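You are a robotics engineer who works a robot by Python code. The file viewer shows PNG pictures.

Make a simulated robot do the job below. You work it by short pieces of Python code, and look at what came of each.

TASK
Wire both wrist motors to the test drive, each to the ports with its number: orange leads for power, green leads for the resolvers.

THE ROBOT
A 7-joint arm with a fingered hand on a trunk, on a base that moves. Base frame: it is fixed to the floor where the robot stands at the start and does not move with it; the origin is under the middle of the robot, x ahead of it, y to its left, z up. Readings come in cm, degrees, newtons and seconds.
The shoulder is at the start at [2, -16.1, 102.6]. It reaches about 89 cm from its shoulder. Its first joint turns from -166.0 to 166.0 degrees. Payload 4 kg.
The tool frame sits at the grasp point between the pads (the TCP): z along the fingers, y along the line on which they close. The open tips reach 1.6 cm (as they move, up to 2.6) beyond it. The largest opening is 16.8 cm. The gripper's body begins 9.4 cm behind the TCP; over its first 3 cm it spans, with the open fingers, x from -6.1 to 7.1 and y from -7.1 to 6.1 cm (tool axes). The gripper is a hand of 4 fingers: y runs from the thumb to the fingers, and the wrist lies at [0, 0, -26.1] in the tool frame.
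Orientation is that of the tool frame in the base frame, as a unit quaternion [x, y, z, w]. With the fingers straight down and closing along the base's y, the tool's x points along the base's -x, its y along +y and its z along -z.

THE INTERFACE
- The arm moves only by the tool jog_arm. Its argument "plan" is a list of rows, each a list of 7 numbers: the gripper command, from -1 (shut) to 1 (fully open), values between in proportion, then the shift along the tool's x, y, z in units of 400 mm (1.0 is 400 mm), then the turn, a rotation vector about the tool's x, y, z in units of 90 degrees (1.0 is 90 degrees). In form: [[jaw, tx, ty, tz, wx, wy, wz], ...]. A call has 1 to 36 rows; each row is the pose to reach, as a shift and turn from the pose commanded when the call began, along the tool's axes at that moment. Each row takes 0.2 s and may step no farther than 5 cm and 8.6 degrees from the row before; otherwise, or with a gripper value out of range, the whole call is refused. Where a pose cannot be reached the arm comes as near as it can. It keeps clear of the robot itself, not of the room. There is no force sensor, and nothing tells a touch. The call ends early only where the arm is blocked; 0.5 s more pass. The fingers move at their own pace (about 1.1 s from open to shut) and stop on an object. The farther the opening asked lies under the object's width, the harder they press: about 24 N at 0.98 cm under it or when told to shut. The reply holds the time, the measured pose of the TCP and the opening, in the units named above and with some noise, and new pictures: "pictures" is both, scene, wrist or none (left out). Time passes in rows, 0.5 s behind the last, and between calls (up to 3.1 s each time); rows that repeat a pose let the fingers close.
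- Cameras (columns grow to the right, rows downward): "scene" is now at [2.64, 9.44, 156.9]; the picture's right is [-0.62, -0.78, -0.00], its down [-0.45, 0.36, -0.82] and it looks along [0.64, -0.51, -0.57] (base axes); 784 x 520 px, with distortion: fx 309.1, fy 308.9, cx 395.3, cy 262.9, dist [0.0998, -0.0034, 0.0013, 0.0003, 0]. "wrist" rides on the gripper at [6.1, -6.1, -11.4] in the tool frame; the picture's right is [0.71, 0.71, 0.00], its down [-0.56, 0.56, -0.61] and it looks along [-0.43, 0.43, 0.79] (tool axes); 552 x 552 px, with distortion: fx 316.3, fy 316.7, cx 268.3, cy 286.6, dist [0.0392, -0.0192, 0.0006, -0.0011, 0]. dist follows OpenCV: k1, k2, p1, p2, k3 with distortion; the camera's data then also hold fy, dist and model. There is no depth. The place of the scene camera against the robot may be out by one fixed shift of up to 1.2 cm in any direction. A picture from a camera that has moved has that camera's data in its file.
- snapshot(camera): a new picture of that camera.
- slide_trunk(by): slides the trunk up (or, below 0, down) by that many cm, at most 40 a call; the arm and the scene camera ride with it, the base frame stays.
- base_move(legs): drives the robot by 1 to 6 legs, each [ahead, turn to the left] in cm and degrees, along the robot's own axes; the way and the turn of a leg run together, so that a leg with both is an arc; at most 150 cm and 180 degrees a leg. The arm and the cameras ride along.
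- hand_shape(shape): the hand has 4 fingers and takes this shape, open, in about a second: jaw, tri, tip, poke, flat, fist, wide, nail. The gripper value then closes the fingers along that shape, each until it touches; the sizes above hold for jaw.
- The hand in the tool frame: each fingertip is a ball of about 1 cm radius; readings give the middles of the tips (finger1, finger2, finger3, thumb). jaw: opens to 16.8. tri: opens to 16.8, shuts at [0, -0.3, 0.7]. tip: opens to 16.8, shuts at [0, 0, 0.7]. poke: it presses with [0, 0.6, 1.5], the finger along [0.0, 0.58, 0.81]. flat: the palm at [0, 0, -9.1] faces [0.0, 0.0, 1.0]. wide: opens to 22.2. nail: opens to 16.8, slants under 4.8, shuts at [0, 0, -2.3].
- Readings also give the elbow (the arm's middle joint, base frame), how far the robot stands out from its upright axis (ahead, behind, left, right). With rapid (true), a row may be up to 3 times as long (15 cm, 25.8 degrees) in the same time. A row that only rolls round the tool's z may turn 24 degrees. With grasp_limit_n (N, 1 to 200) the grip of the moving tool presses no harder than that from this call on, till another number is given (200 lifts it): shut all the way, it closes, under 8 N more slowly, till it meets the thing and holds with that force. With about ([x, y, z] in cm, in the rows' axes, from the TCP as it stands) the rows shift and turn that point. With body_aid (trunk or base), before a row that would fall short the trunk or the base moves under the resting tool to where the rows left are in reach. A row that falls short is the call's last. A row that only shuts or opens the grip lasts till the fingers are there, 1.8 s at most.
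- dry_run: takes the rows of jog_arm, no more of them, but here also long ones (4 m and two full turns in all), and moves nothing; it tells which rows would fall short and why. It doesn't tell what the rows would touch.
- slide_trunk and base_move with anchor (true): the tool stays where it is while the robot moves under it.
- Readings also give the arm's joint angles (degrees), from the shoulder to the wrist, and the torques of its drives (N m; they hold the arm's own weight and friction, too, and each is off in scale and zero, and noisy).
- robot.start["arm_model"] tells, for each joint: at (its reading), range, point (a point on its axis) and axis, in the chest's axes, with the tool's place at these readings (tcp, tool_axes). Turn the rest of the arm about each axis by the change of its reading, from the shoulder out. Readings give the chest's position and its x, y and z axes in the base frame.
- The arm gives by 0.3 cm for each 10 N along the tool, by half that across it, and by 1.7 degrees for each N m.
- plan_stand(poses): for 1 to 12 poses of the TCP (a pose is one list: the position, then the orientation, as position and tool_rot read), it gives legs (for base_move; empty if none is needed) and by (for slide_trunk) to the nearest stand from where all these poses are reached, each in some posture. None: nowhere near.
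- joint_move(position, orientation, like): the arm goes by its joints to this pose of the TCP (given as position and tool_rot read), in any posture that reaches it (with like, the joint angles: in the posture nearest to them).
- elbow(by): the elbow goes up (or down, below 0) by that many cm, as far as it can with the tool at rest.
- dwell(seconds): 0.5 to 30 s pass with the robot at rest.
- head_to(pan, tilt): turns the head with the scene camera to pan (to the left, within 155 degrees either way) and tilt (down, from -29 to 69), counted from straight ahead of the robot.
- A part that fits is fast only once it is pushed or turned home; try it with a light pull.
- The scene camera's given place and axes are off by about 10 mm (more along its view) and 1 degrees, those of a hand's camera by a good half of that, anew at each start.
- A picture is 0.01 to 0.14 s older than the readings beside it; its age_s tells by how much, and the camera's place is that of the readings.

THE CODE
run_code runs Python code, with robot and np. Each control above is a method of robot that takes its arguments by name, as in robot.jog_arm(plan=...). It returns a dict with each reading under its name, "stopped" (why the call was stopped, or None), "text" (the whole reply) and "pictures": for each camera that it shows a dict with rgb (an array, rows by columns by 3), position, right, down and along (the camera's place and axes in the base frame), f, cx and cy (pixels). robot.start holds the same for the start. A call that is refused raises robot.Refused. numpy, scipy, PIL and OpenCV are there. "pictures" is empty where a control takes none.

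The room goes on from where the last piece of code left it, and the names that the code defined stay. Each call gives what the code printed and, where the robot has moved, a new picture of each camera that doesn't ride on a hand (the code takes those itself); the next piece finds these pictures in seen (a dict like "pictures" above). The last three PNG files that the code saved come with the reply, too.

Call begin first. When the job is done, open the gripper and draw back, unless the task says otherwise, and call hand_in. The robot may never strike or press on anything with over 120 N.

Request:
begin()

```text
The code runs in /workdir/runs/start0.
t: 0.0
position: [19.96, -43.02, 117.73]
tool_rot: [0.0, 1.0, 0.0, 0.001]
finger_gap: 16.81
shape: jaw
fingertips: [[9.22, 0.03, 0.71], [-0.02, 9.32, 0.62], [-9.26, 0.05, 0.71], [0.0, -9.27, 0.66]]
joint angles: [103.9, -47.7, 1.6, 81.2, -0.1, 97.2, -146.2]
joint torques: [-0.38, -0.16, -10.28, -6.5, 0.02, -0.04, 0.01]
elbow: [4.56, -19.65, 136.86]
trunk travel left (down, up): [-59.0, 0.0]
robot x, y, heading: [0.06, -0.03, -0.2]
stands out: [30.4, 25.5, 26.7, 53.5]
chest position: [0.01, -0.16, 110.47]
chest axes: [[1.0, 0.0, 0.0], [0.0, 1.0, 0.0001], [0.0, -0.0001, 1.0]]
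head pan, tilt: [-38.4, 35.0]
at 0 s; pictures: scene
```

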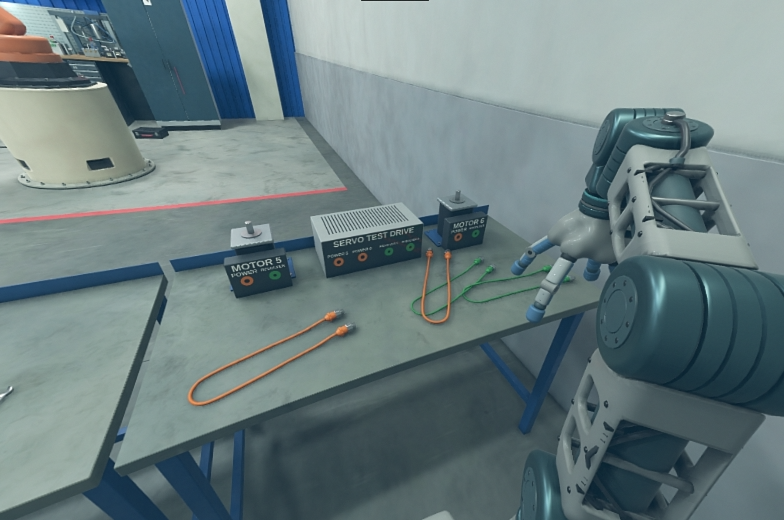

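```python
import json
from PIL import Image
s=robot.start
for k,v in s.items():
    if k not in('pictures','text'): print(k,v)
for c,p in s['pictures'].items():
    print(c,{k:v for k,v in p.items() if k!='rgb'})
r=robot.snapshot(camera='wrist')
print(r.keys()); print(r['text'])
Image.fromarray(r['pictures']['wrist']['rgb']).save('w.png')
im=Image.fromarray(s['pictures']['scene']['rgb']).crop((170,170,600,420)).resize((1720,1000),Image.LANCZOS); im.save('s.png')
```

```text
stopped None
t 0.0
position [19.96, -43.02, 117.73]
tool_rot [0.0, 1.0, 0.0, 0.001]
finger_gap 16.81
shape jaw
fingertips [[9.22, 0.03, 0.71], [-0.02, 9.32, 0.62], [-9.26, 0.05, 0.71], [0.0, -9.27, 0.66]]
joint angles [103.9, -47.7, 1.6, 81.2, -0.1, 97.2, -146.2]
joint torques [-0.38, -0.16, -10.28, -6.5, 0.02, -0.04, 0.01]
elbow [4.56, -19.65, 136.86]
trunk travel left (down, up) [-59.0, 0.0]
robot x, y, heading [0.06, -0.03, -0.2]
stands out [30.4, 25.5, 26.7, 53.5]
chest position [0.01, -0.16, 110.47]
chest axes [[1.0, 0.0, 0.0], [0.0, 1.0, 0.0001], [0.0, -0.0001, 1.0]]
head pan, tilt [-38.4, 35.0]
arm_model {'at': [103.92, -47.66, 1.55, 81.22, -0.09, 97.23, -146.18], 'range': [[-164.0, 164.0], [-135.0, 135.0], [-84.0, 118.0], [2.0, 147.0], [-84.0, 84.0], [-115.0, 115.0], [-172.0, 172.0]], 'point': [[6.0, 0.01, -15.97], [2.01, -16.1, -7.97], [2.01, -16.1, 0.01], [4.4, -19.68, 26.13], [15.81, -36.75, 32.36], [19.94, -42.92, 33.3], [19.94, -42.93, 26.3]], 'axis': [[0.0, -0.0001, -1.0], [0.0, -0.0001, -1.0], [0.8316, 0.5554, -0.0001], [0.8316, 0.5554, -0.0001], [0.0699, -0.1048, -0.992], [0.8307, 0.5568, -0.0003], [-0.0002, -0.0003, -1.0]], 'slides': [False, False, False, False, False, False, False], 'tcp': [19.94, -42.93, 7.22], 'tool_axes': [[-1.0, -0.0002, 0.0002], [-0.0002, 1.0, -0.0003], [-0.0002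, -0.0003, -1.0]]}
scene {'position': array([  2.64,   9.44, 156.9 ]), 'right': array([-6.206e-01, -7.841e-01, -1.000e-04]), 'down': array([-0.4493,  0.3557, -0.8195]), 'along': array([ 0.6426, -0.5086, -0.5731]), 'f': 309.1, 'cx': 395.3, 'cy': 262.9, 'fy': 308.9, 'dist': array([ 0.0998, -0.0034,  0.0013,  0.0003,  0.    ]), 'model': 'radial', 'age_s': 0.041}
wrist {'position': array([ 13.84, -48.91, 129.3 ]), 'right': array([-7.075e-01,  7.067e-01, -5.000e-04]), 'down': array([0.5576, 0.5588, 0.6139]), 'along': array([ 0.4341,  0.4341, -0.7894]), 'f': 316.3, 'cx': 268.3, 'cy': 286.6, 'fy': 316.7, 'dist': array([ 0.0392, -0.0192,  0.0006, -0.0011,  0.    ]), 'model': 'radial', 'age_s': 0.05}
dict_keys(['stopped', 'text', 'taken', 'pictures'])
taken
at 0 s; pictures: w.png, s.png
```

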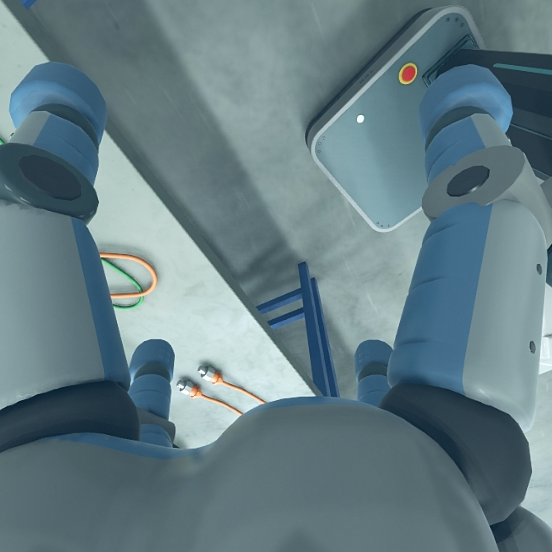

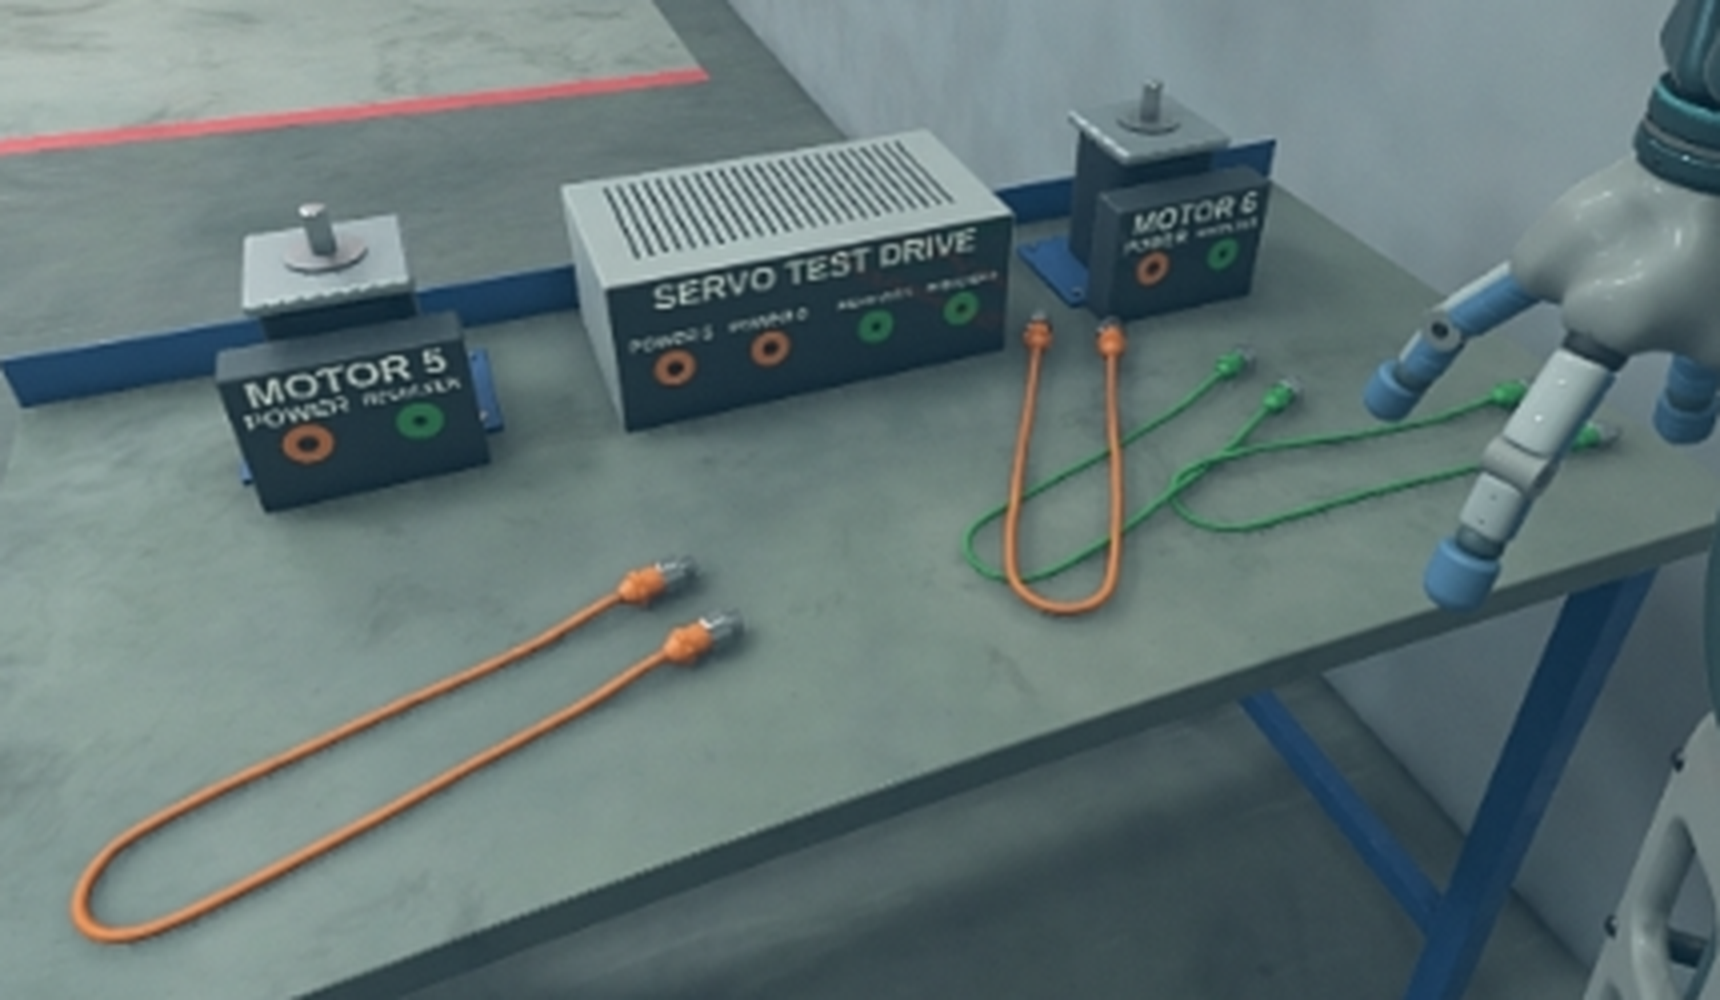

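```python
import cv2, time
from scipy.spatial.transform import Rotation as Rot
np.set_printoptions(precision=2,suppress=True,linewidth=160)
def KK(p): return np.array([[p['f'],0,p['cx']],[0,p.get('fy',p['f']),p['cy']],[0,0,1.]])
def CR(p):
    M=np.array([p['right'],p['down'],p['along']]).T
    u,_,vt=np.linalg.svd(M); return u@vt
def ray(p,uv):
    n=cv2.undistortPointsIter(np.array([[uv]],float),KK(p),np.array(p['dist'],float),None,None,(3,100,1e-9))[0,0]
    d=CR(p)@np.array([n[0],n[1],1.]); return np.array(p['position'],float),d/np.linalg.norm(d)
def proj(p,X):
    X=np.atleast_2d(np.array(X,float)); c=(X-p['position'])@CR(p)
    o=cv2.projectPoints(c,np.zeros(3),np.zeros(3),KK(p),np.array(p['dist'],float))[0][:,0]
    return o if len(o)>1 else o[0]
def onz(p,uv,z):
    o,d=ray(p,uv); return o+d*(z-o[2])/d[2]
def tri(obs):
    A=np.zeros((3,3));b=np.zeros(3);rs=[]
    for p,uv in obs:
        o,d=ray(p,uv);M=np.eye(3)-np.outer(d,d);A+=M;b+=M@o;rs.append((o,M))
    X=np.linalg.solve(A,b); return X,np.array([np.linalg.norm(M@(X-o)) for o,M in rs])
S0=s['pictures']['scene'];W0=r['pictures']['wrist']
print(tri([(S0,(335,316)),(W0,(187,386))]),tri([(S0,(345,330)),(W0,(210,373))]))
print(tri([(S0,(436,322)),(W0,(156,277))]))
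```

```text
(array([ 68.88, -19.15,  87.8 ]), array([0.2, 0.2])) (array([ 61.73, -18.52,  87.94]), array([0.26, 0.26]))
(array([ 46.54, -40.69,  89.69]), array([0.01, 0.01]))
at 0 s; pictures: none, as the robot has not moved
```

```python
def up(u,v): return (170+u/4,170+v/4)
for n,uv in dict(edgeL=(115,469),edgeR=(598,303),backL=(172,271),backR=(489,214),m5l=up(266,510),m5r=up(488,461),dl=up(627,429),dr=up(1003,349),m6l=up(1113,322),m6r=up(1250,294),
 oA1=up(650,580),oA2=up(700,638),oAloop=up(85,925),oB1=up(1038,330),oB2=up(1110,338),oBloop=up(1065,610),gA1=up(1232,362),gA2=up(1280,395),gAloop=up(965,550),gB1=up(1508,392),gB2=up(1590,436),gBloop=up(1175,500)).items():
    print(n,onz(S0,uv,87))
```

```text
edgeL [60.35 32.48 87.  ]
edgeR [ 22.94 -89.8   87.  ]
backL [127.59  14.33  87.  ]
backR [  85.48 -116.21   87.  ]
m5l [98.11  1.3  87.  ]
m5r [ 92.91 -15.36  87.  ]
dl [ 89.47 -27.08  87.  ]
dr [ 77.76 -63.15  87.  ]
m6l [ 74.4  -75.53  87.  ]
m6r [ 69.2  -91.02  87.  ]
oA1 [ 70.81 -19.18  87.  ]
oA2 [ 63.05 -19.13  87.  ]
oAloop [66.5  19.47 87.  ]
oB1 [ 78.13 -68.36  87.  ]
oB2 [ 72.47 -73.08  87.  ]
oBloop [ 48.08 -42.6   87.  ]
gA1 [ 62.   -79.32  87.  ]
gA2 [ 55.61 -78.46  87.  ]
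gAloop [ 57.87 -40.9   87.  ]
gB1 [ 42.93 -95.39  87.  ]
gB2 [ 34.99 -94.66  87.  ]
gBloop [ 51.5  -59.05  87.  ]
at 0 s; pictures: none, as the robot has not moved
```

```python
def show(r):
    print('t',r['t'],'pos',r['position'],'rot',r['tool_rot'],'gap',r['finger_gap'],'stop',r['stopped']); print('  tips',r['fingertips'])
ims=[]
for sh in ['tri','tip','nail']:
    r=robot.hand_shape(shape=sh); print(sh); show(r)
    for g in [-0.3,-0.6,-0.8,-1]:
        r=robot.jog_arm(plan=[[g,0,0,0,0,0,0]]*3,pictures='both'); show(r)
        if g==-0.8:
            ims.append(np.hstack([np.array(Image.fromarray(r['pictures']['scene']['rgb']).crop((470,160,670,360)).resize((552,552),Image.LANCZOS)),r['pictures']['wrist']['rgb']]))
Image.fromarray(np.vstack(ims)).save('a.png')
print(r['text'])
```

```text
tri
t 0.9 pos [19.96, -43.02, 117.73] rot [0.0, 1.0, 0.0, 0.001] gap 16.81 stop None
  tips [[9.22, 0.03, 0.71], [-0.02, 9.32, 0.62], [-9.26, 0.05, 0.71], [0.0, -9.27, 0.66]]
t 3.5 pos [19.96, -43.02, 117.72] rot [0.0, 1.0, 0.0, 0.001] gap 5.77 stop None
  tips [[3.9, 0.08, 0.72], [-0.03, 3.91, 0.74], [-3.85, 0.05, 0.73], [-0.08, -3.9, 0.69]]
t 4.8 pos [19.96, -43.02, 117.72] rot [0.0, 1.0, 0.0, 0.001] gap 3.33 stop None
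  tips [[2.64, 0.04, 0.57], [0.0, 2.59, 0.62], [-2.66, 0.04, 0.64], [0.0, -2.59, 0.7]]
t 6.2 pos [19.96, -43.02, 117.72] rot [0.0, 1.0, 0.0, 0.001] gap 1.67 stop None
  tips [[1.59, -0.03, 0.52], [-0.03, 1.49, 0.68], [-1.65, 0.01, 0.51], [-0.04, -1.69, 0.6]]
t 7.7 pos [19.96, -43.02, 117.73] rot [0.0, 1.0, 0.0, 0.001] gap 0.0 stop None
  tips [[0.99, -0.04, 0.81], [-0.01, 0.75, 0.82], [-0.99, 0.0, 0.78], [-0.08, -0.79, 0.72]]
tip
t 8.6 pos [19.96, -43.02, 117.73] rot [0.0, 1.0, 0.0, 0.001] gap 16.81 stop None
  tips [[11.81, 0.01, -0.85], [0.0, 8.62, 0.98], [-11.79, 0.01, -0.77], [0.01, -8.99, 0.79]]
t 11.2 pos [19.96, -43.02, 117.72] rot [0.0, 1.0, 0.0, 0.001] gap 5.83 stop None
  tips [[12.36, -0.02, -1.26], [0.02, 3.9, 0.74], [-12.34, 0.01, -1.3], [0.02, -3.84, 0.69]]
t 12.8 pos [19.96, -43.02, 117.72] rot [0.0, 1.0, 0.0, 0.001] gap 3.36 stop None
  tips [[12.36, -0.02, -1.26], [-0.05, 2.63, 0.69], [-12.34, 0.01, -1.3], [-0.06, -2.64, 0.66]]
t 14.1 pos [19.96, -43.02, 117.72] rot [0.0, 1.0, 0.0, 0.001] gap 1.71 stop None
  tips [[12.36, -0.02, -1.26], [0.03, 1.73, 0.64], [-12.34, 0.01, -1.3], [0.03, -1.86, 0.59]]
t 15.8 pos [19.96, -43.02, 117.72] rot [0.0, 1.0, 0.0, 0.001] gap 0.01 stop None
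  tips [[11.14, 0.04, -0.19], [-0.02, 0.52, 0.72], [-11.1, -0.04, -0.19], [-0.01, -0.56, 0.61]]
nail
t 16.7 pos [19.96, -43.02, 117.73] rot [0.0, 1.0, 0.0, 0.001] gap 16.67 stop None
  tips [[12.43, 0.01, -1.19], [0.02, 8.51, 1.04], [-12.35, 0.04, -1.21], [0.07, -8.99, 0.85]]
t 19.4 pos [19.96, -43.02, 117.73] rot [0.0, 1.0, 0.0, 0.001] gap 5.88 stop None
  tips [[12.43, 0.01, -1.19], [0.0, 3.83, -0.93], [-12.35, 0.04, -1.21], [-0.03, -3.74, -1.0]]
t 20.4 pos [19.96, -43.02, 117.72] rot [0.0, 1.0, 0.0, 0.001] gap 3.41 stop None
  tips [[12.38, 0.05, -1.27], [-0.04, 2.69, -2.28], [-12.39, -0.03, -1.31], [0.02, -2.71, -2.34]]
t 21.6 pos [19.96, -43.02, 117.72] rot [0.0, 1.0, 0.0, 0.001] gap 1.73 stop None
  tips [[12.31, 0.0, -1.24], [0.03, 1.66, -2.44], [-12.32, 0.05, -1.18], [-0.02, -1.77, -2.36]]
t 23.1 pos [19.96, -43.02, 117.72] rot [0.0, 1.0, 0.0, 0.001] gap 0.01 stop None
  tips [[11.37, 0.02, -0.45], [-0.01, 0.67, -2.36], [-11.37, -0.04, -0.5], [-0.02, -0.6, -2.38]]
t: 23.1
position: [19.96, -43.02, 117.72]
tool_rot: [0.0, 1.0, 0.0, 0.001]
finger_gap: 0.01
shape: nail
fingertips: [[11.37, 0.02, -0.45], [-0.01, 0.67, -2.36], [-11.37, -0.04, -0.5], [-0.02, -0.6, -2.38]]
joint angles: [103.9, -47.7, 1.6, 81.2, -0.1, 97.2, -146.2]
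joint torques: [-0.28, -0.28, -10.28, -6.51, 0.03, -0.02, 0.02]
elbow: [4.56, -19.65, 136.86]
joints allow a turn about the tool's z of: [340.0, -30.0]
trunk travel left (down, up): [-59.0, 0.0]
robot x, y, heading: [0.06, -0.03, -0.2]
stands out: [32.6, 25.5, 26.7, 51.4]
chest position: [0.02, -0.16, 110.47]
chest axes: [[1.0, 0.0, 0.0], [0.0, 1.0, 0.0001], [0.0, -0.0001, 1.0]]
head pan, tilt: [-38.4, 35.0]
at 23 s; pictures: scene, a.png
```

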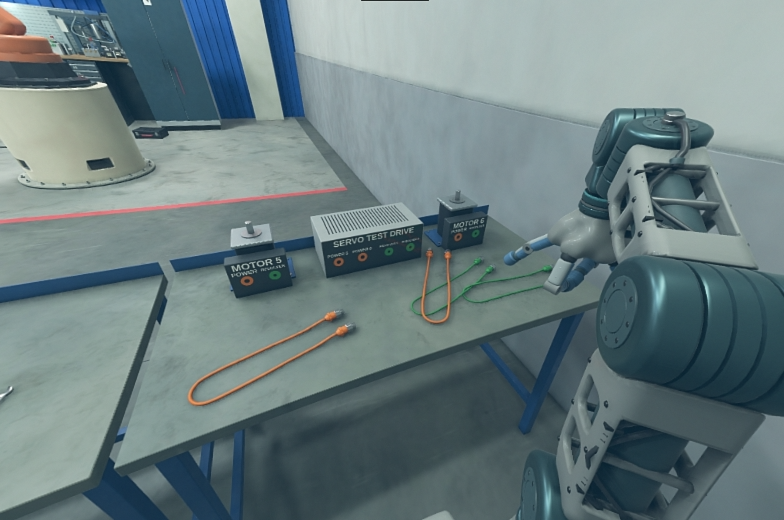

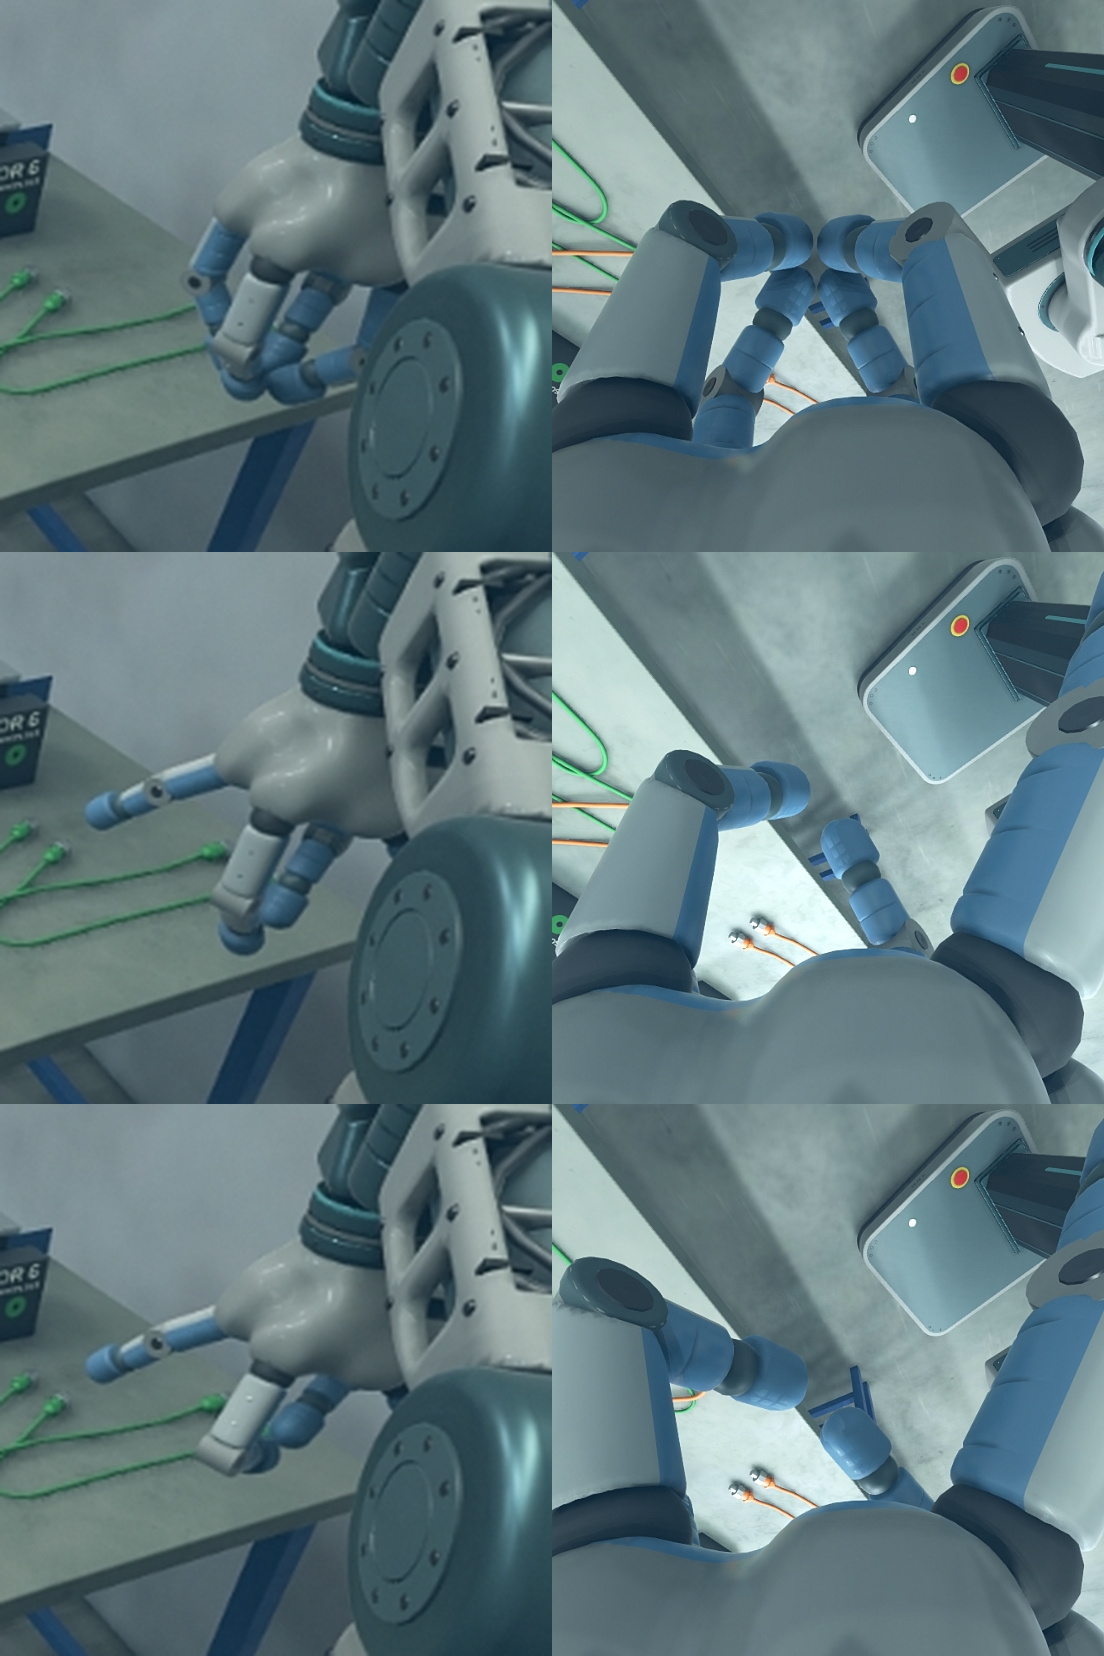

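```python
r=robot.hand_shape(shape='jaw')
r=robot.jog_arm(plan=[[-0.5,0,0,0,0,0,0]]*3,pictures='none')
ims=[]
for pan,tilt in [(-90,45),(-17,65),(40,50),(-17,40)]:
    r=robot.head_to(pan=pan,tilt=tilt); ims.append(r['pictures']['scene'])
Image.fromarray(np.vstack([np.hstack([ims[0]['rgb'],ims[1]['rgb']]),np.hstack([ims[2]['rgb'],ims[3]['rgb']])])).save('a.png')
HV=ims
print(r['text'])
```

```text
t: 33.4
position: [19.96, -43.02, 117.72]
tool_rot: [0.0, 1.0, 0.0, 0.001]
finger_gap: 4.2
shape: jaw
fingertips: [[3.01, 0.02, 0.6], [-0.02, 2.98, 0.51], [-2.96, -0.03, 0.63], [-0.02, -3.02, 0.69]]
joint angles: [103.9, -47.7, 1.6, 81.2, -0.1, 97.2, -146.2]
joint torques: [-0.3, -0.16, -10.02, -6.53, 0.07, -0.02, 0.01]
elbow: [4.56, -19.65, 136.86]
trunk travel left (down, up): [-59.0, 0.0]
robot x, y, heading: [0.06, -0.03, -0.2]
stands out: [27.7, 25.5, 26.7, 51.4]
chest position: [0.02, -0.16, 110.47]
chest axes: [[1.0, 0.0, 0.0], [0.0, 1.0, 0.0001], [0.0, -0.0001, 1.0]]
head pan, tilt: [-17.0, 40.1]
at 33 s; pictures: scene, a.png
```

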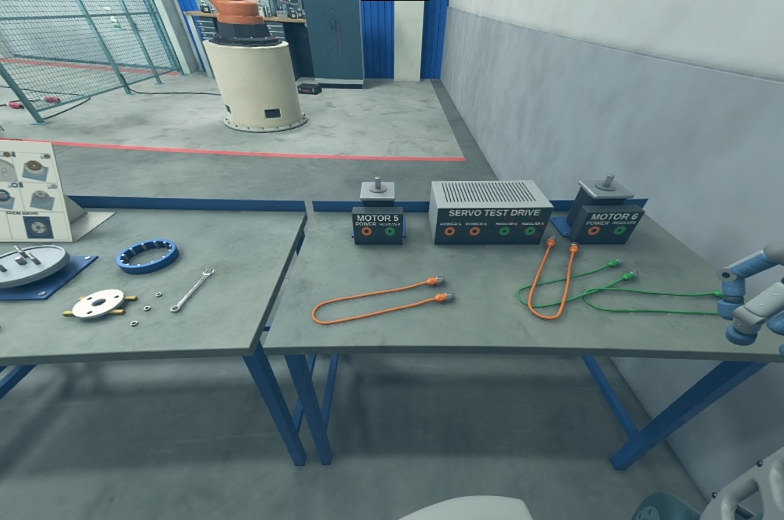

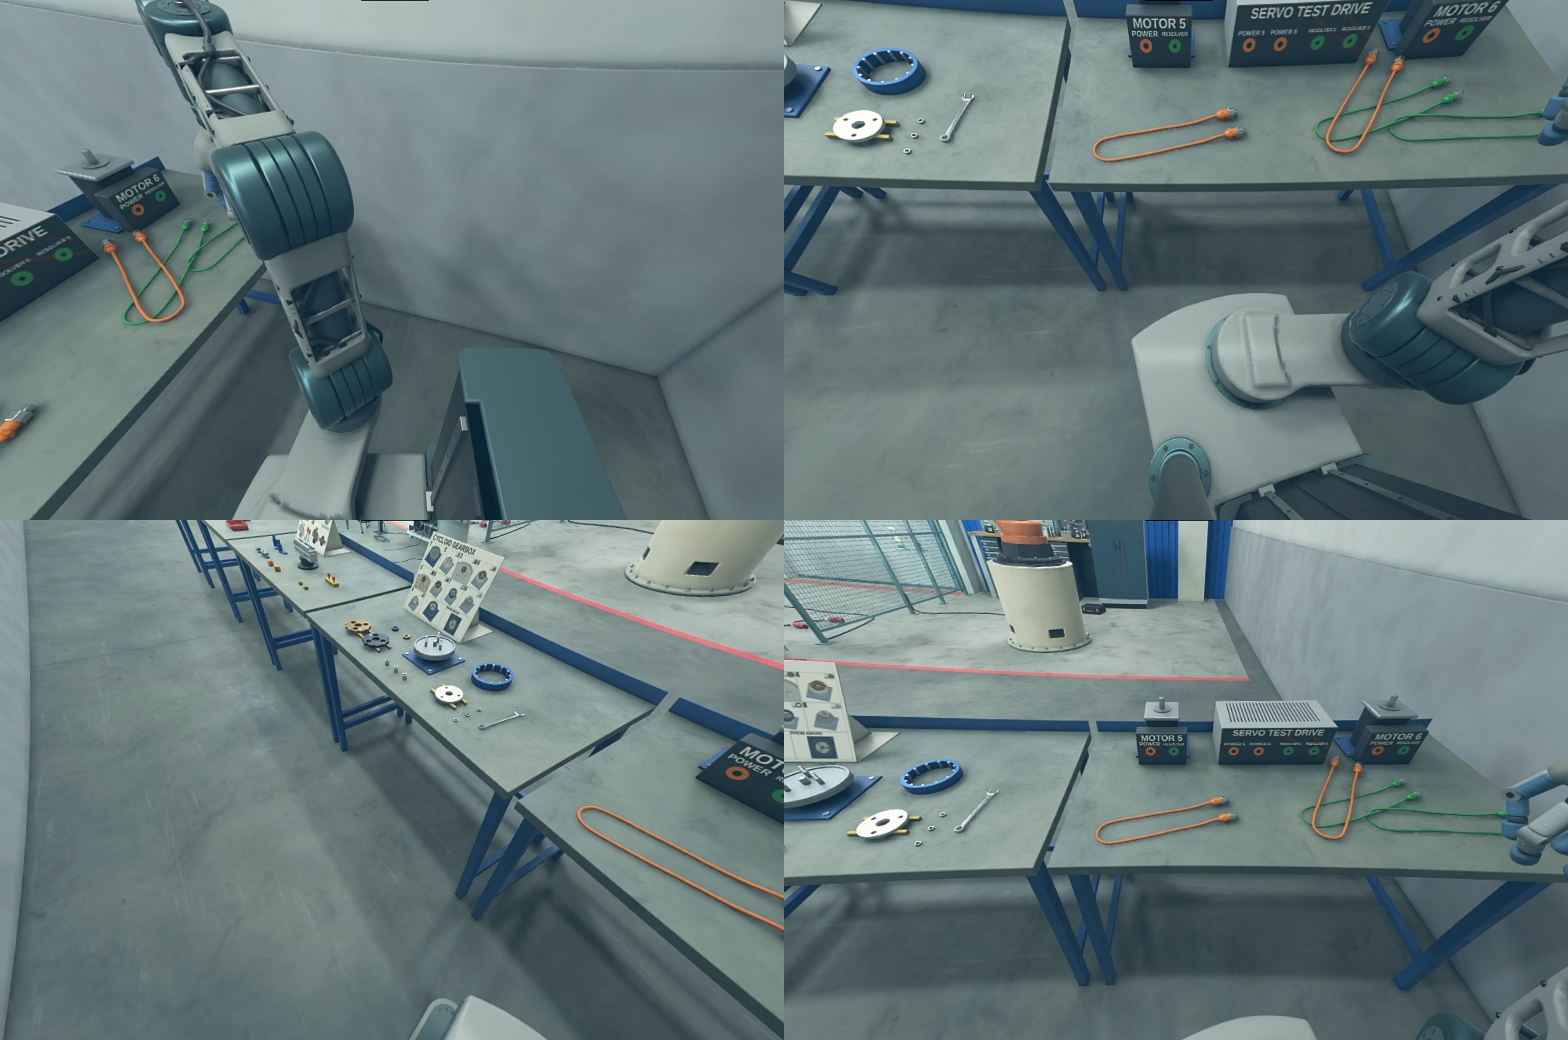

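```python
TH=np.radians(-17.0)
T=Rot.from_euler('z',TH).as_matrix()   # bench -> base
def tb(X): return np.array(X)@T   # base -> bench
def bt(X): return T@np.array(X,float)
print('wall',[tb(onz(HV[0],uv,0)) for uv in [(365,303),(657,376),(705,510)]])
print('edge',[tb(onz(HV[1],uv,87)) for uv in [(266,183),(500,182),(770,177)]])
print('legs',[tb(onz(HV[1],uv,0)) for uv in [(338,289),(587,287)]])
for n,uv in dict(m5p=(362,46),m5r=(391,46),dp5=(464,45),dp6=(496,44),dr5=(533,43),dr6=(565,41),m6p=(646,36),m6r=(678,33)).items():
    o,d=ray(HV[1],uv);o=tb(o);d=tb(d);print(n,o+d*(93.5-o[0])/d[0])
print([tb(onz(HV[1],uv,87)) for uv in [(348,66),(406,66),(448,65),(574,63),(625,57),(680,54)]])
class St: pass
C=St()
def sync(r):
    C.p=tb(r['position']);C.R=T.T@Rot.from_quat(r['tool_rot']).as_matrix()
def meas(r): return tb(r['position']),T.T@Rot.from_quat(r['tool_rot']).as_matrix()
sync(r);C.g=-0.5;C.r=r
def gap2g(w): return w/8.4-1
def rows_to(way,g=None,step=3.0,ang=6.0,hold=0):
    rows=[];p0,R0=C.p,C.R
    g=C.g if g is None else g
    for p1,R1 in way:
        p1=np.array(p1,float);rv=Rot.from_matrix(R0.T@R1).as_rotvec()
        n=max(1,int(np.ceil(max(np.linalg.norm(p1-p0)/step,np.degrees(np.linalg.norm(rv))/ang)-1e-6)))
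        for i in range(1,n+1):
            rows.append((p0+(p1-p0)*i/n,R0@Rot.from_rotvec(rv*i/n).as_matrix()))
        p0,R0=p1,R1
    rows+= [rows[-1]]*hold
    return rows
def enc(rows,g): return [[float(g)]+list(map(float,C.R.T@(p-C.p)/40))+list(map(float,Rot.from_matrix(C.R.T@R).as_rotvec()/(np.pi/2))) for p,R in rows]
def rep(r):
    p,R=meas(r)
    print('t %.0f'%r['t'],'p',p,'err',p-C.p,'aerr',np.degrees(Rot.from_matrix(R@C.R.T).as_rotvec()),'gap',r['finger_gap'],'J',np.round(r['joint angles']).astype(int).tolist(),'STOP '+str(r['stopped']) if r['stopped'] else '')
def go(p=None,R=None,g=None,step=3.0,ang=6.0,hold=0,pics='both',way=None,quiet=False,**kw):
    if way is None: way=[(C.p if p is None else p,C.R if R is None else R)]
    if g is not None: C.g=g
    rows=rows_to(way,step=step,ang=ang,hold=hold)
    while rows:
        ch,rows=rows[:24],rows[24:]
        r=robot.jog_arm(plan=enc(ch,C.g),pictures=pics if not rows else 'none',**kw)
        C.p,C.R=ch[-1];C.r=r
        if r['stopped']:
            rep(r);print(r['text']);sync(r);raise RuntimeError('stopped')
    if not quiet: rep(r)
    return r
def dry(way):
    r=robot.dry_run(plan=enc([(np.array(p,float),R) for p,R in way],C.g));print(r['text']);return r
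def pose(p,R): return list(map(float,bt(p)))+list(map(float,Rot.from_matrix(T@R).as_quat()))
def Rz(a): return Rot.from_euler('z',a,degrees=True).as_matrix()
def Ry(a): return Rot.from_euler('y',a,degrees=True).as_matrix()
def Rx(a): return Rot.from_euler('x',a,degrees=True).as_matrix()
DOWN=np.diag([-1.,1,-1])
def B(pic):
    q=dict(pic)
    for k in('position','right','down','along'): q[k]=tb(pic[k])
    return q
def snap(c='wrist'): return B(robot.snapshot(camera=c)['pictures'][c])
def save(p,name,box=None,k=2):
    im=Image.fromarray(p['rgb'] if isinstance(p,dict) else p)
    if box: im=im.crop(box)
    im.resize((int(im.width*k),int(im.height*k)),Image.LANCZOS).save(name)
print(C.p,C.R)
```

```text
wall [array([  45.44, -104.79,    0.  ]), array([-108.82, -106.52,    0.  ]), array([-109.07,  -54.39,    0.  ])]
edge [array([49.62, 47.19, 87.  ]), array([ 50.15, -13.21,  87.  ]), array([ 49.46, -74.01,  87.  ])]
legs [array([52.43, 43.71,  0.  ]), array([ 54.21, -83.  ,   0.  ])]
m5p [93.5  23.67 93.62]
m5r [93.5  15.24 93.68]
dp5 [93.5  -5.89 93.72]
dp6 [ 93.5  -15.    93.72]
dr5 [ 93.5  -25.42  93.58]
dr6 [ 93.5  -34.15  93.66]
m6p [ 93.5  -55.45  93.56]
m6r [ 93.5  -63.33  93.69]
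[array([95.03, 28.8 , 87.  ]), array([95.22, 10.63, 87.  ]), array([95.47, -2.52, 87.  ]), array([ 94.26, -40.38,  87.  ]), array([ 95.55, -55.11,  87.  ]), array([ 95.16, -69.89,  87.  ])]
[ 31.67 -35.3  117.72] [[-0.96 -0.29  0.  ]
 [-0.29  0.96  0.  ]
 [-0.    0.   -1.  ]]
at 33 s; pictures: none, as the robot has not moved
```

```python
def rob(r=None):
    x,y,h=(r or C.r)['robot x, y, heading']; p=tb([x,y,0]); return np.array([p[0],p[1],h+17])
r=robot.base_move(legs=[[0,-29],[24,0],[0,12]]);C.r=r;sync(r);print(r['text']);print(rob())
r=robot.head_to(pan=-8,tilt=52);S1=B(r['pictures']['scene'])
save(S1,'s.png',(200,60,720,380),3)
```

```text
t: 37.6
position: [27.91, -58.74, 117.87]
tool_rot: [0.147, 0.989, 0.001, 0.0]
finger_gap: 4.2
shape: jaw
fingertips: [[3.01, 0.02, 0.6], [-0.02, 2.98, 0.51], [-2.96, -0.03, 0.63], [-0.02, -3.02, 0.69]]
joint angles: [103.9, -47.6, 1.5, 81.3, -0.1, 97.2, -146.2]
joint torques: [-0.29, -0.55, -10.41, -6.47, 0.15, -0.05, -0.01]
elbow: [19.79, -32.02, 136.69]
trunk travel left (down, up): [-59.0, 0.0]
robot x, y, heading: [21.21, -11.79, -16.8]
stands out: [27.7, 26.4, 26.7, 51.4]
chest position: [21.25, -11.83, 110.65]
chest axes: [[0.9565, -0.2917, 0.0], [0.2917, 0.9565, 0.0001], [0.0, -0.0001, 1.0]]
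head pan, tilt: [-17.0, 40.1]
[23.73 -5.07  0.2 ]
at 39 s; pictures: scene, s.png
```

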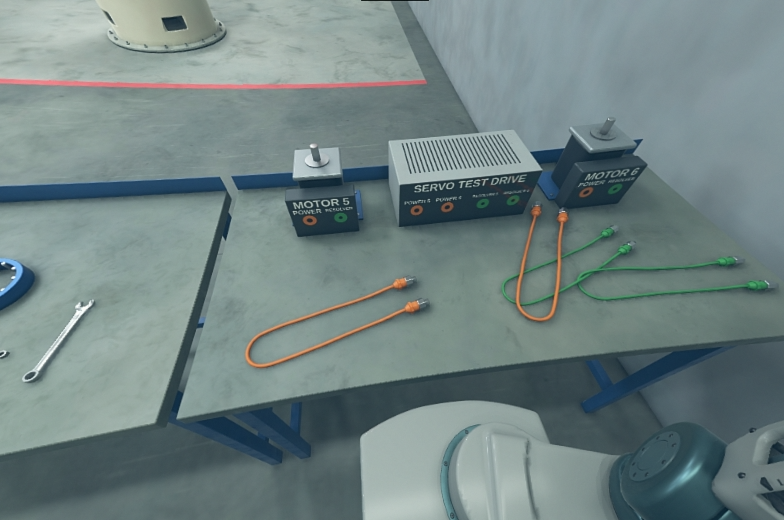

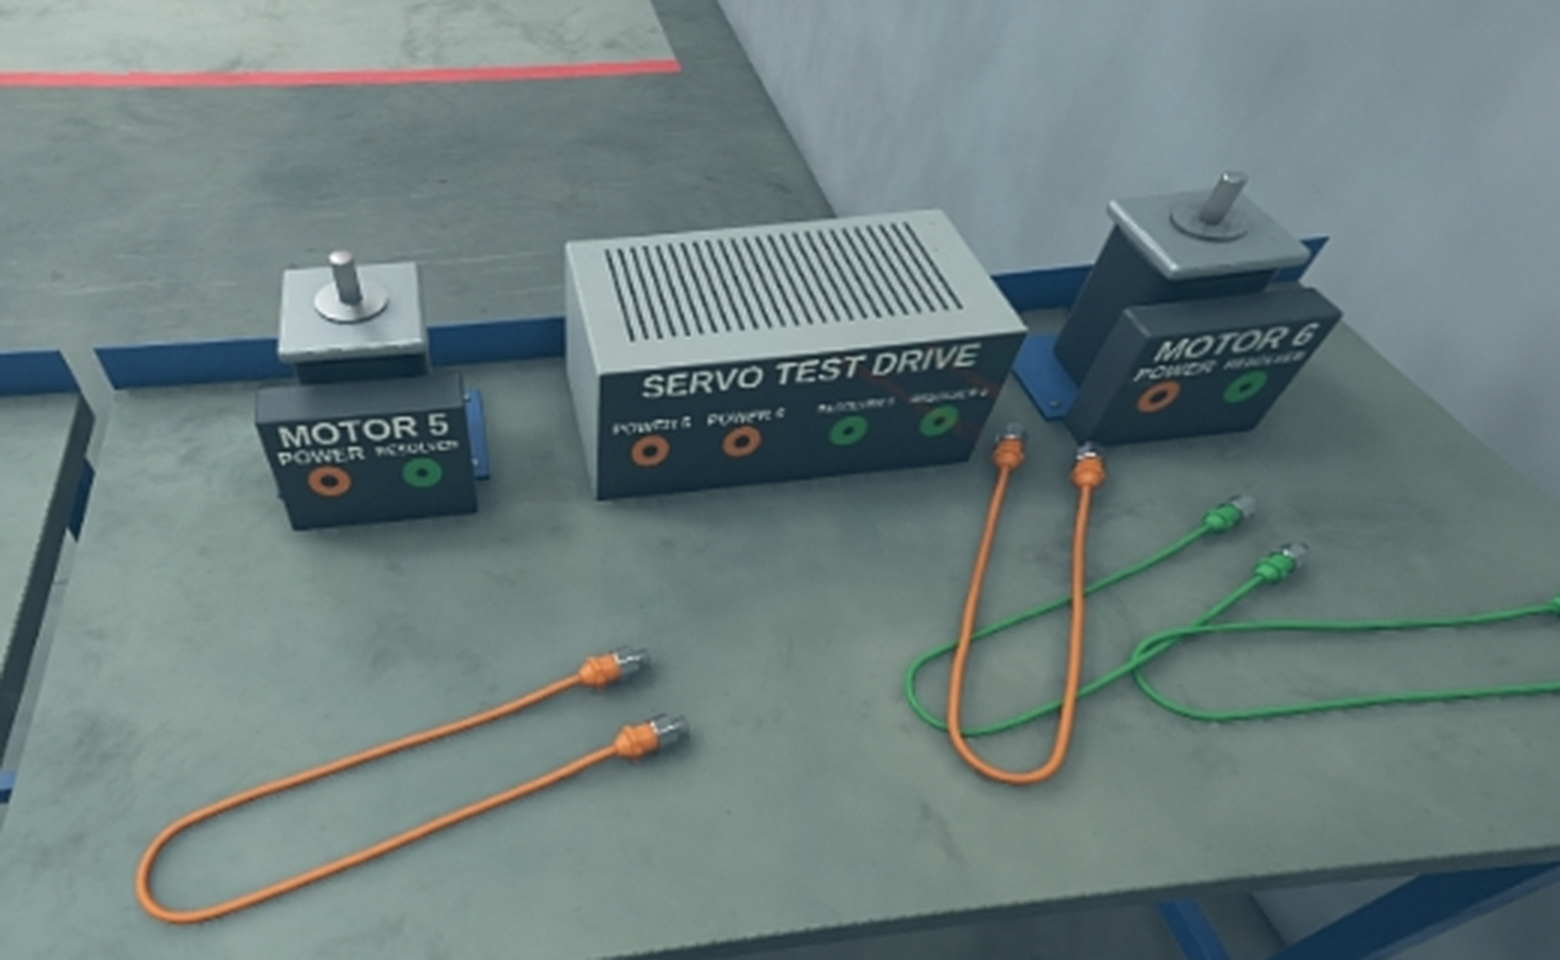

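```python
def G(yaw=0,tilt=0,roll=0): return Rz(yaw)@Rx(roll)@Ry(-tilt)@Rz(-45)@DOWN
dry([([60,-20,112],G(0)),([66,0,102],G(0)),([66,0,95],G(0)),([66,0,95],G(-80)),([88,-6,95],G(0)),([88,-6,93],G(0,20)),([88,24,93],G(0,20))])
r=go(way=[([60,-20,114],G(0)),([64,0,104],G(0))],g=1)
W1=B(r['pictures']['wrist']);save(W1,'w.png')
```

```text
every row is in reach
fingertips at the last pose, as now bent (base frame): [[90.1, -0.3, 91.5], [93.9, -1.4, 92.9], [92.6, -5.5, 93.0], [88.8, -4.3, 91.4]]
t 43 p [ 63.93  -0.08 103.66] err [-0.07 -0.08 -0.34] aerr [-0.36 -0.03 -0.1 ] gap 16.75 J [35, -71, -14, 125, 1, 69, -10]
at 43 s; pictures: scene, w.png
```

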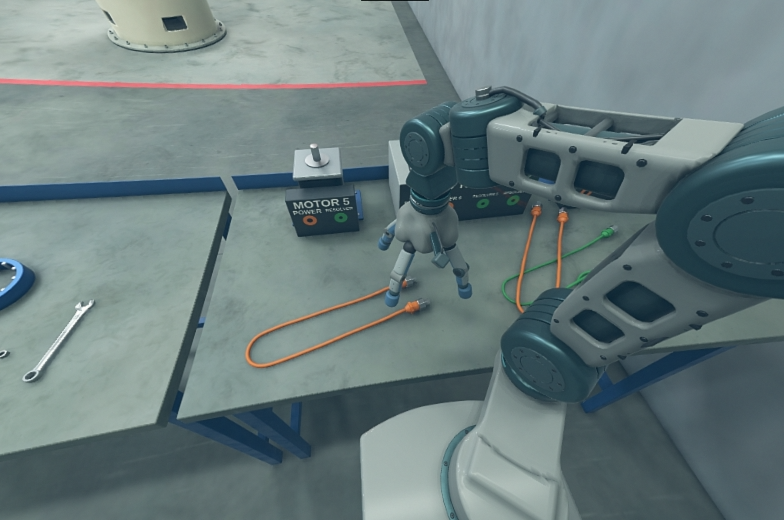

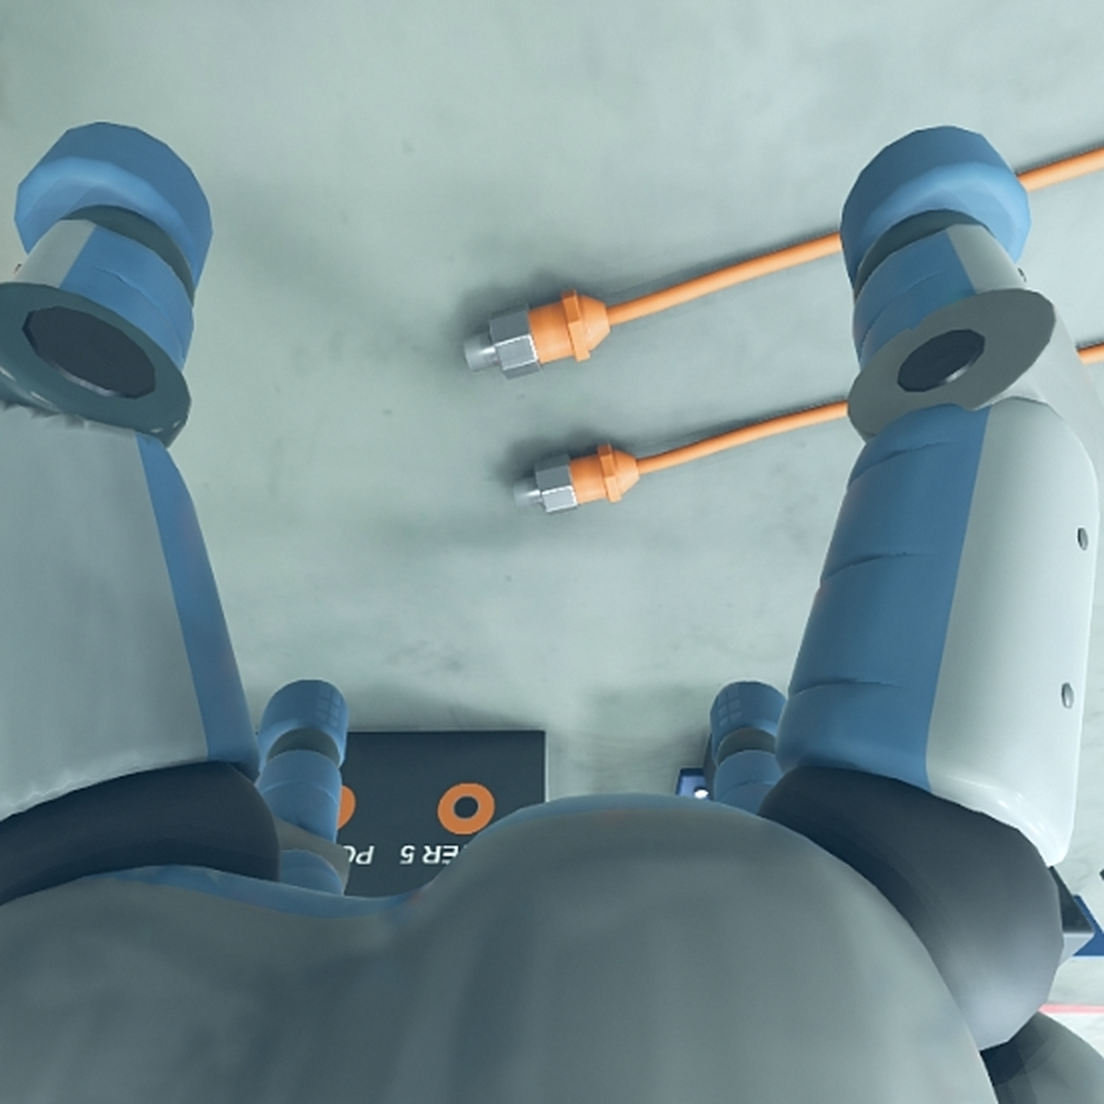

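```python
CAL=[]
def shot(r=None):
    r=r or C.r
    p=B(r['pictures']['wrist']);p['tp'],p['tR']=meas(r);return p
CAL.append(shot())
for p,R in [([66,0,93],G(0)),([66,0,95],G(-80)),([68,0,96],G(60)),([72,0,99],G(0,25)),([82,-8,98],G(0,25))]:
    r=go(p,R,hold=1);CAL.append(shot())
def mosaic(ps,name,cols=2,k=1.5,box=None):
    a=[np.array((Image.fromarray(p['rgb'] if isinstance(p,dict) else p).crop(box) if box else Image.fromarray(p['rgb'] if isinstance(p,dict) else p))) for p in ps]
    a=[cv2.resize(x,None,fx=k,fy=k,interpolation=cv2.INTER_CUBIC) for x in a]
    while len(a)%cols: a.append(a[0]*0)
    Image.fromarray(np.vstack([np.hstack(a[i:i+cols]) for i in range(0,len(a),cols)])).save(name)
save(CAL[1],'w1.png');mosaic(CAL[2:6],'w2.png')
```

```text
t 44 p [65.96 -0.16 92.91] err [-0.04 -0.16 -0.09] aerr [-0.22  0.06 -0.1 ] gap 16.75 J [34, -67, 1, 134, 0, 45, -12] 
t 48 p [66.06 -0.12 94.79] err [ 0.06 -0.12 -0.21] aerr [-0.23  0.12 -0.08] gap 16.75 J [30, -62, -4, 135, 0, 49, 67] 
t 53 p [68.04 -0.12 95.84] err [ 0.04 -0.12 -0.16] aerr [ 0.03 -0.11  0.17] gap 16.75 J [38, -70, 2, 126, 0, 52, -74] 
t 56 p [72.06 -0.   98.84] err [ 0.06 -0.   -0.16] aerr [-0.28 -0.04 -0.07] gap 16.75 J [32, -78, -13, 141, 22, 33, -13] 
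t 57 p [81.94 -8.21 97.85] err [-0.06 -0.21 -0.15] aerr [-0.34  0.11 -0.18] gap 16.75 J [41, -59, 3, 125, 9, 27, -33]
at 57 s; pictures: scene, w1.png, w2.png
```

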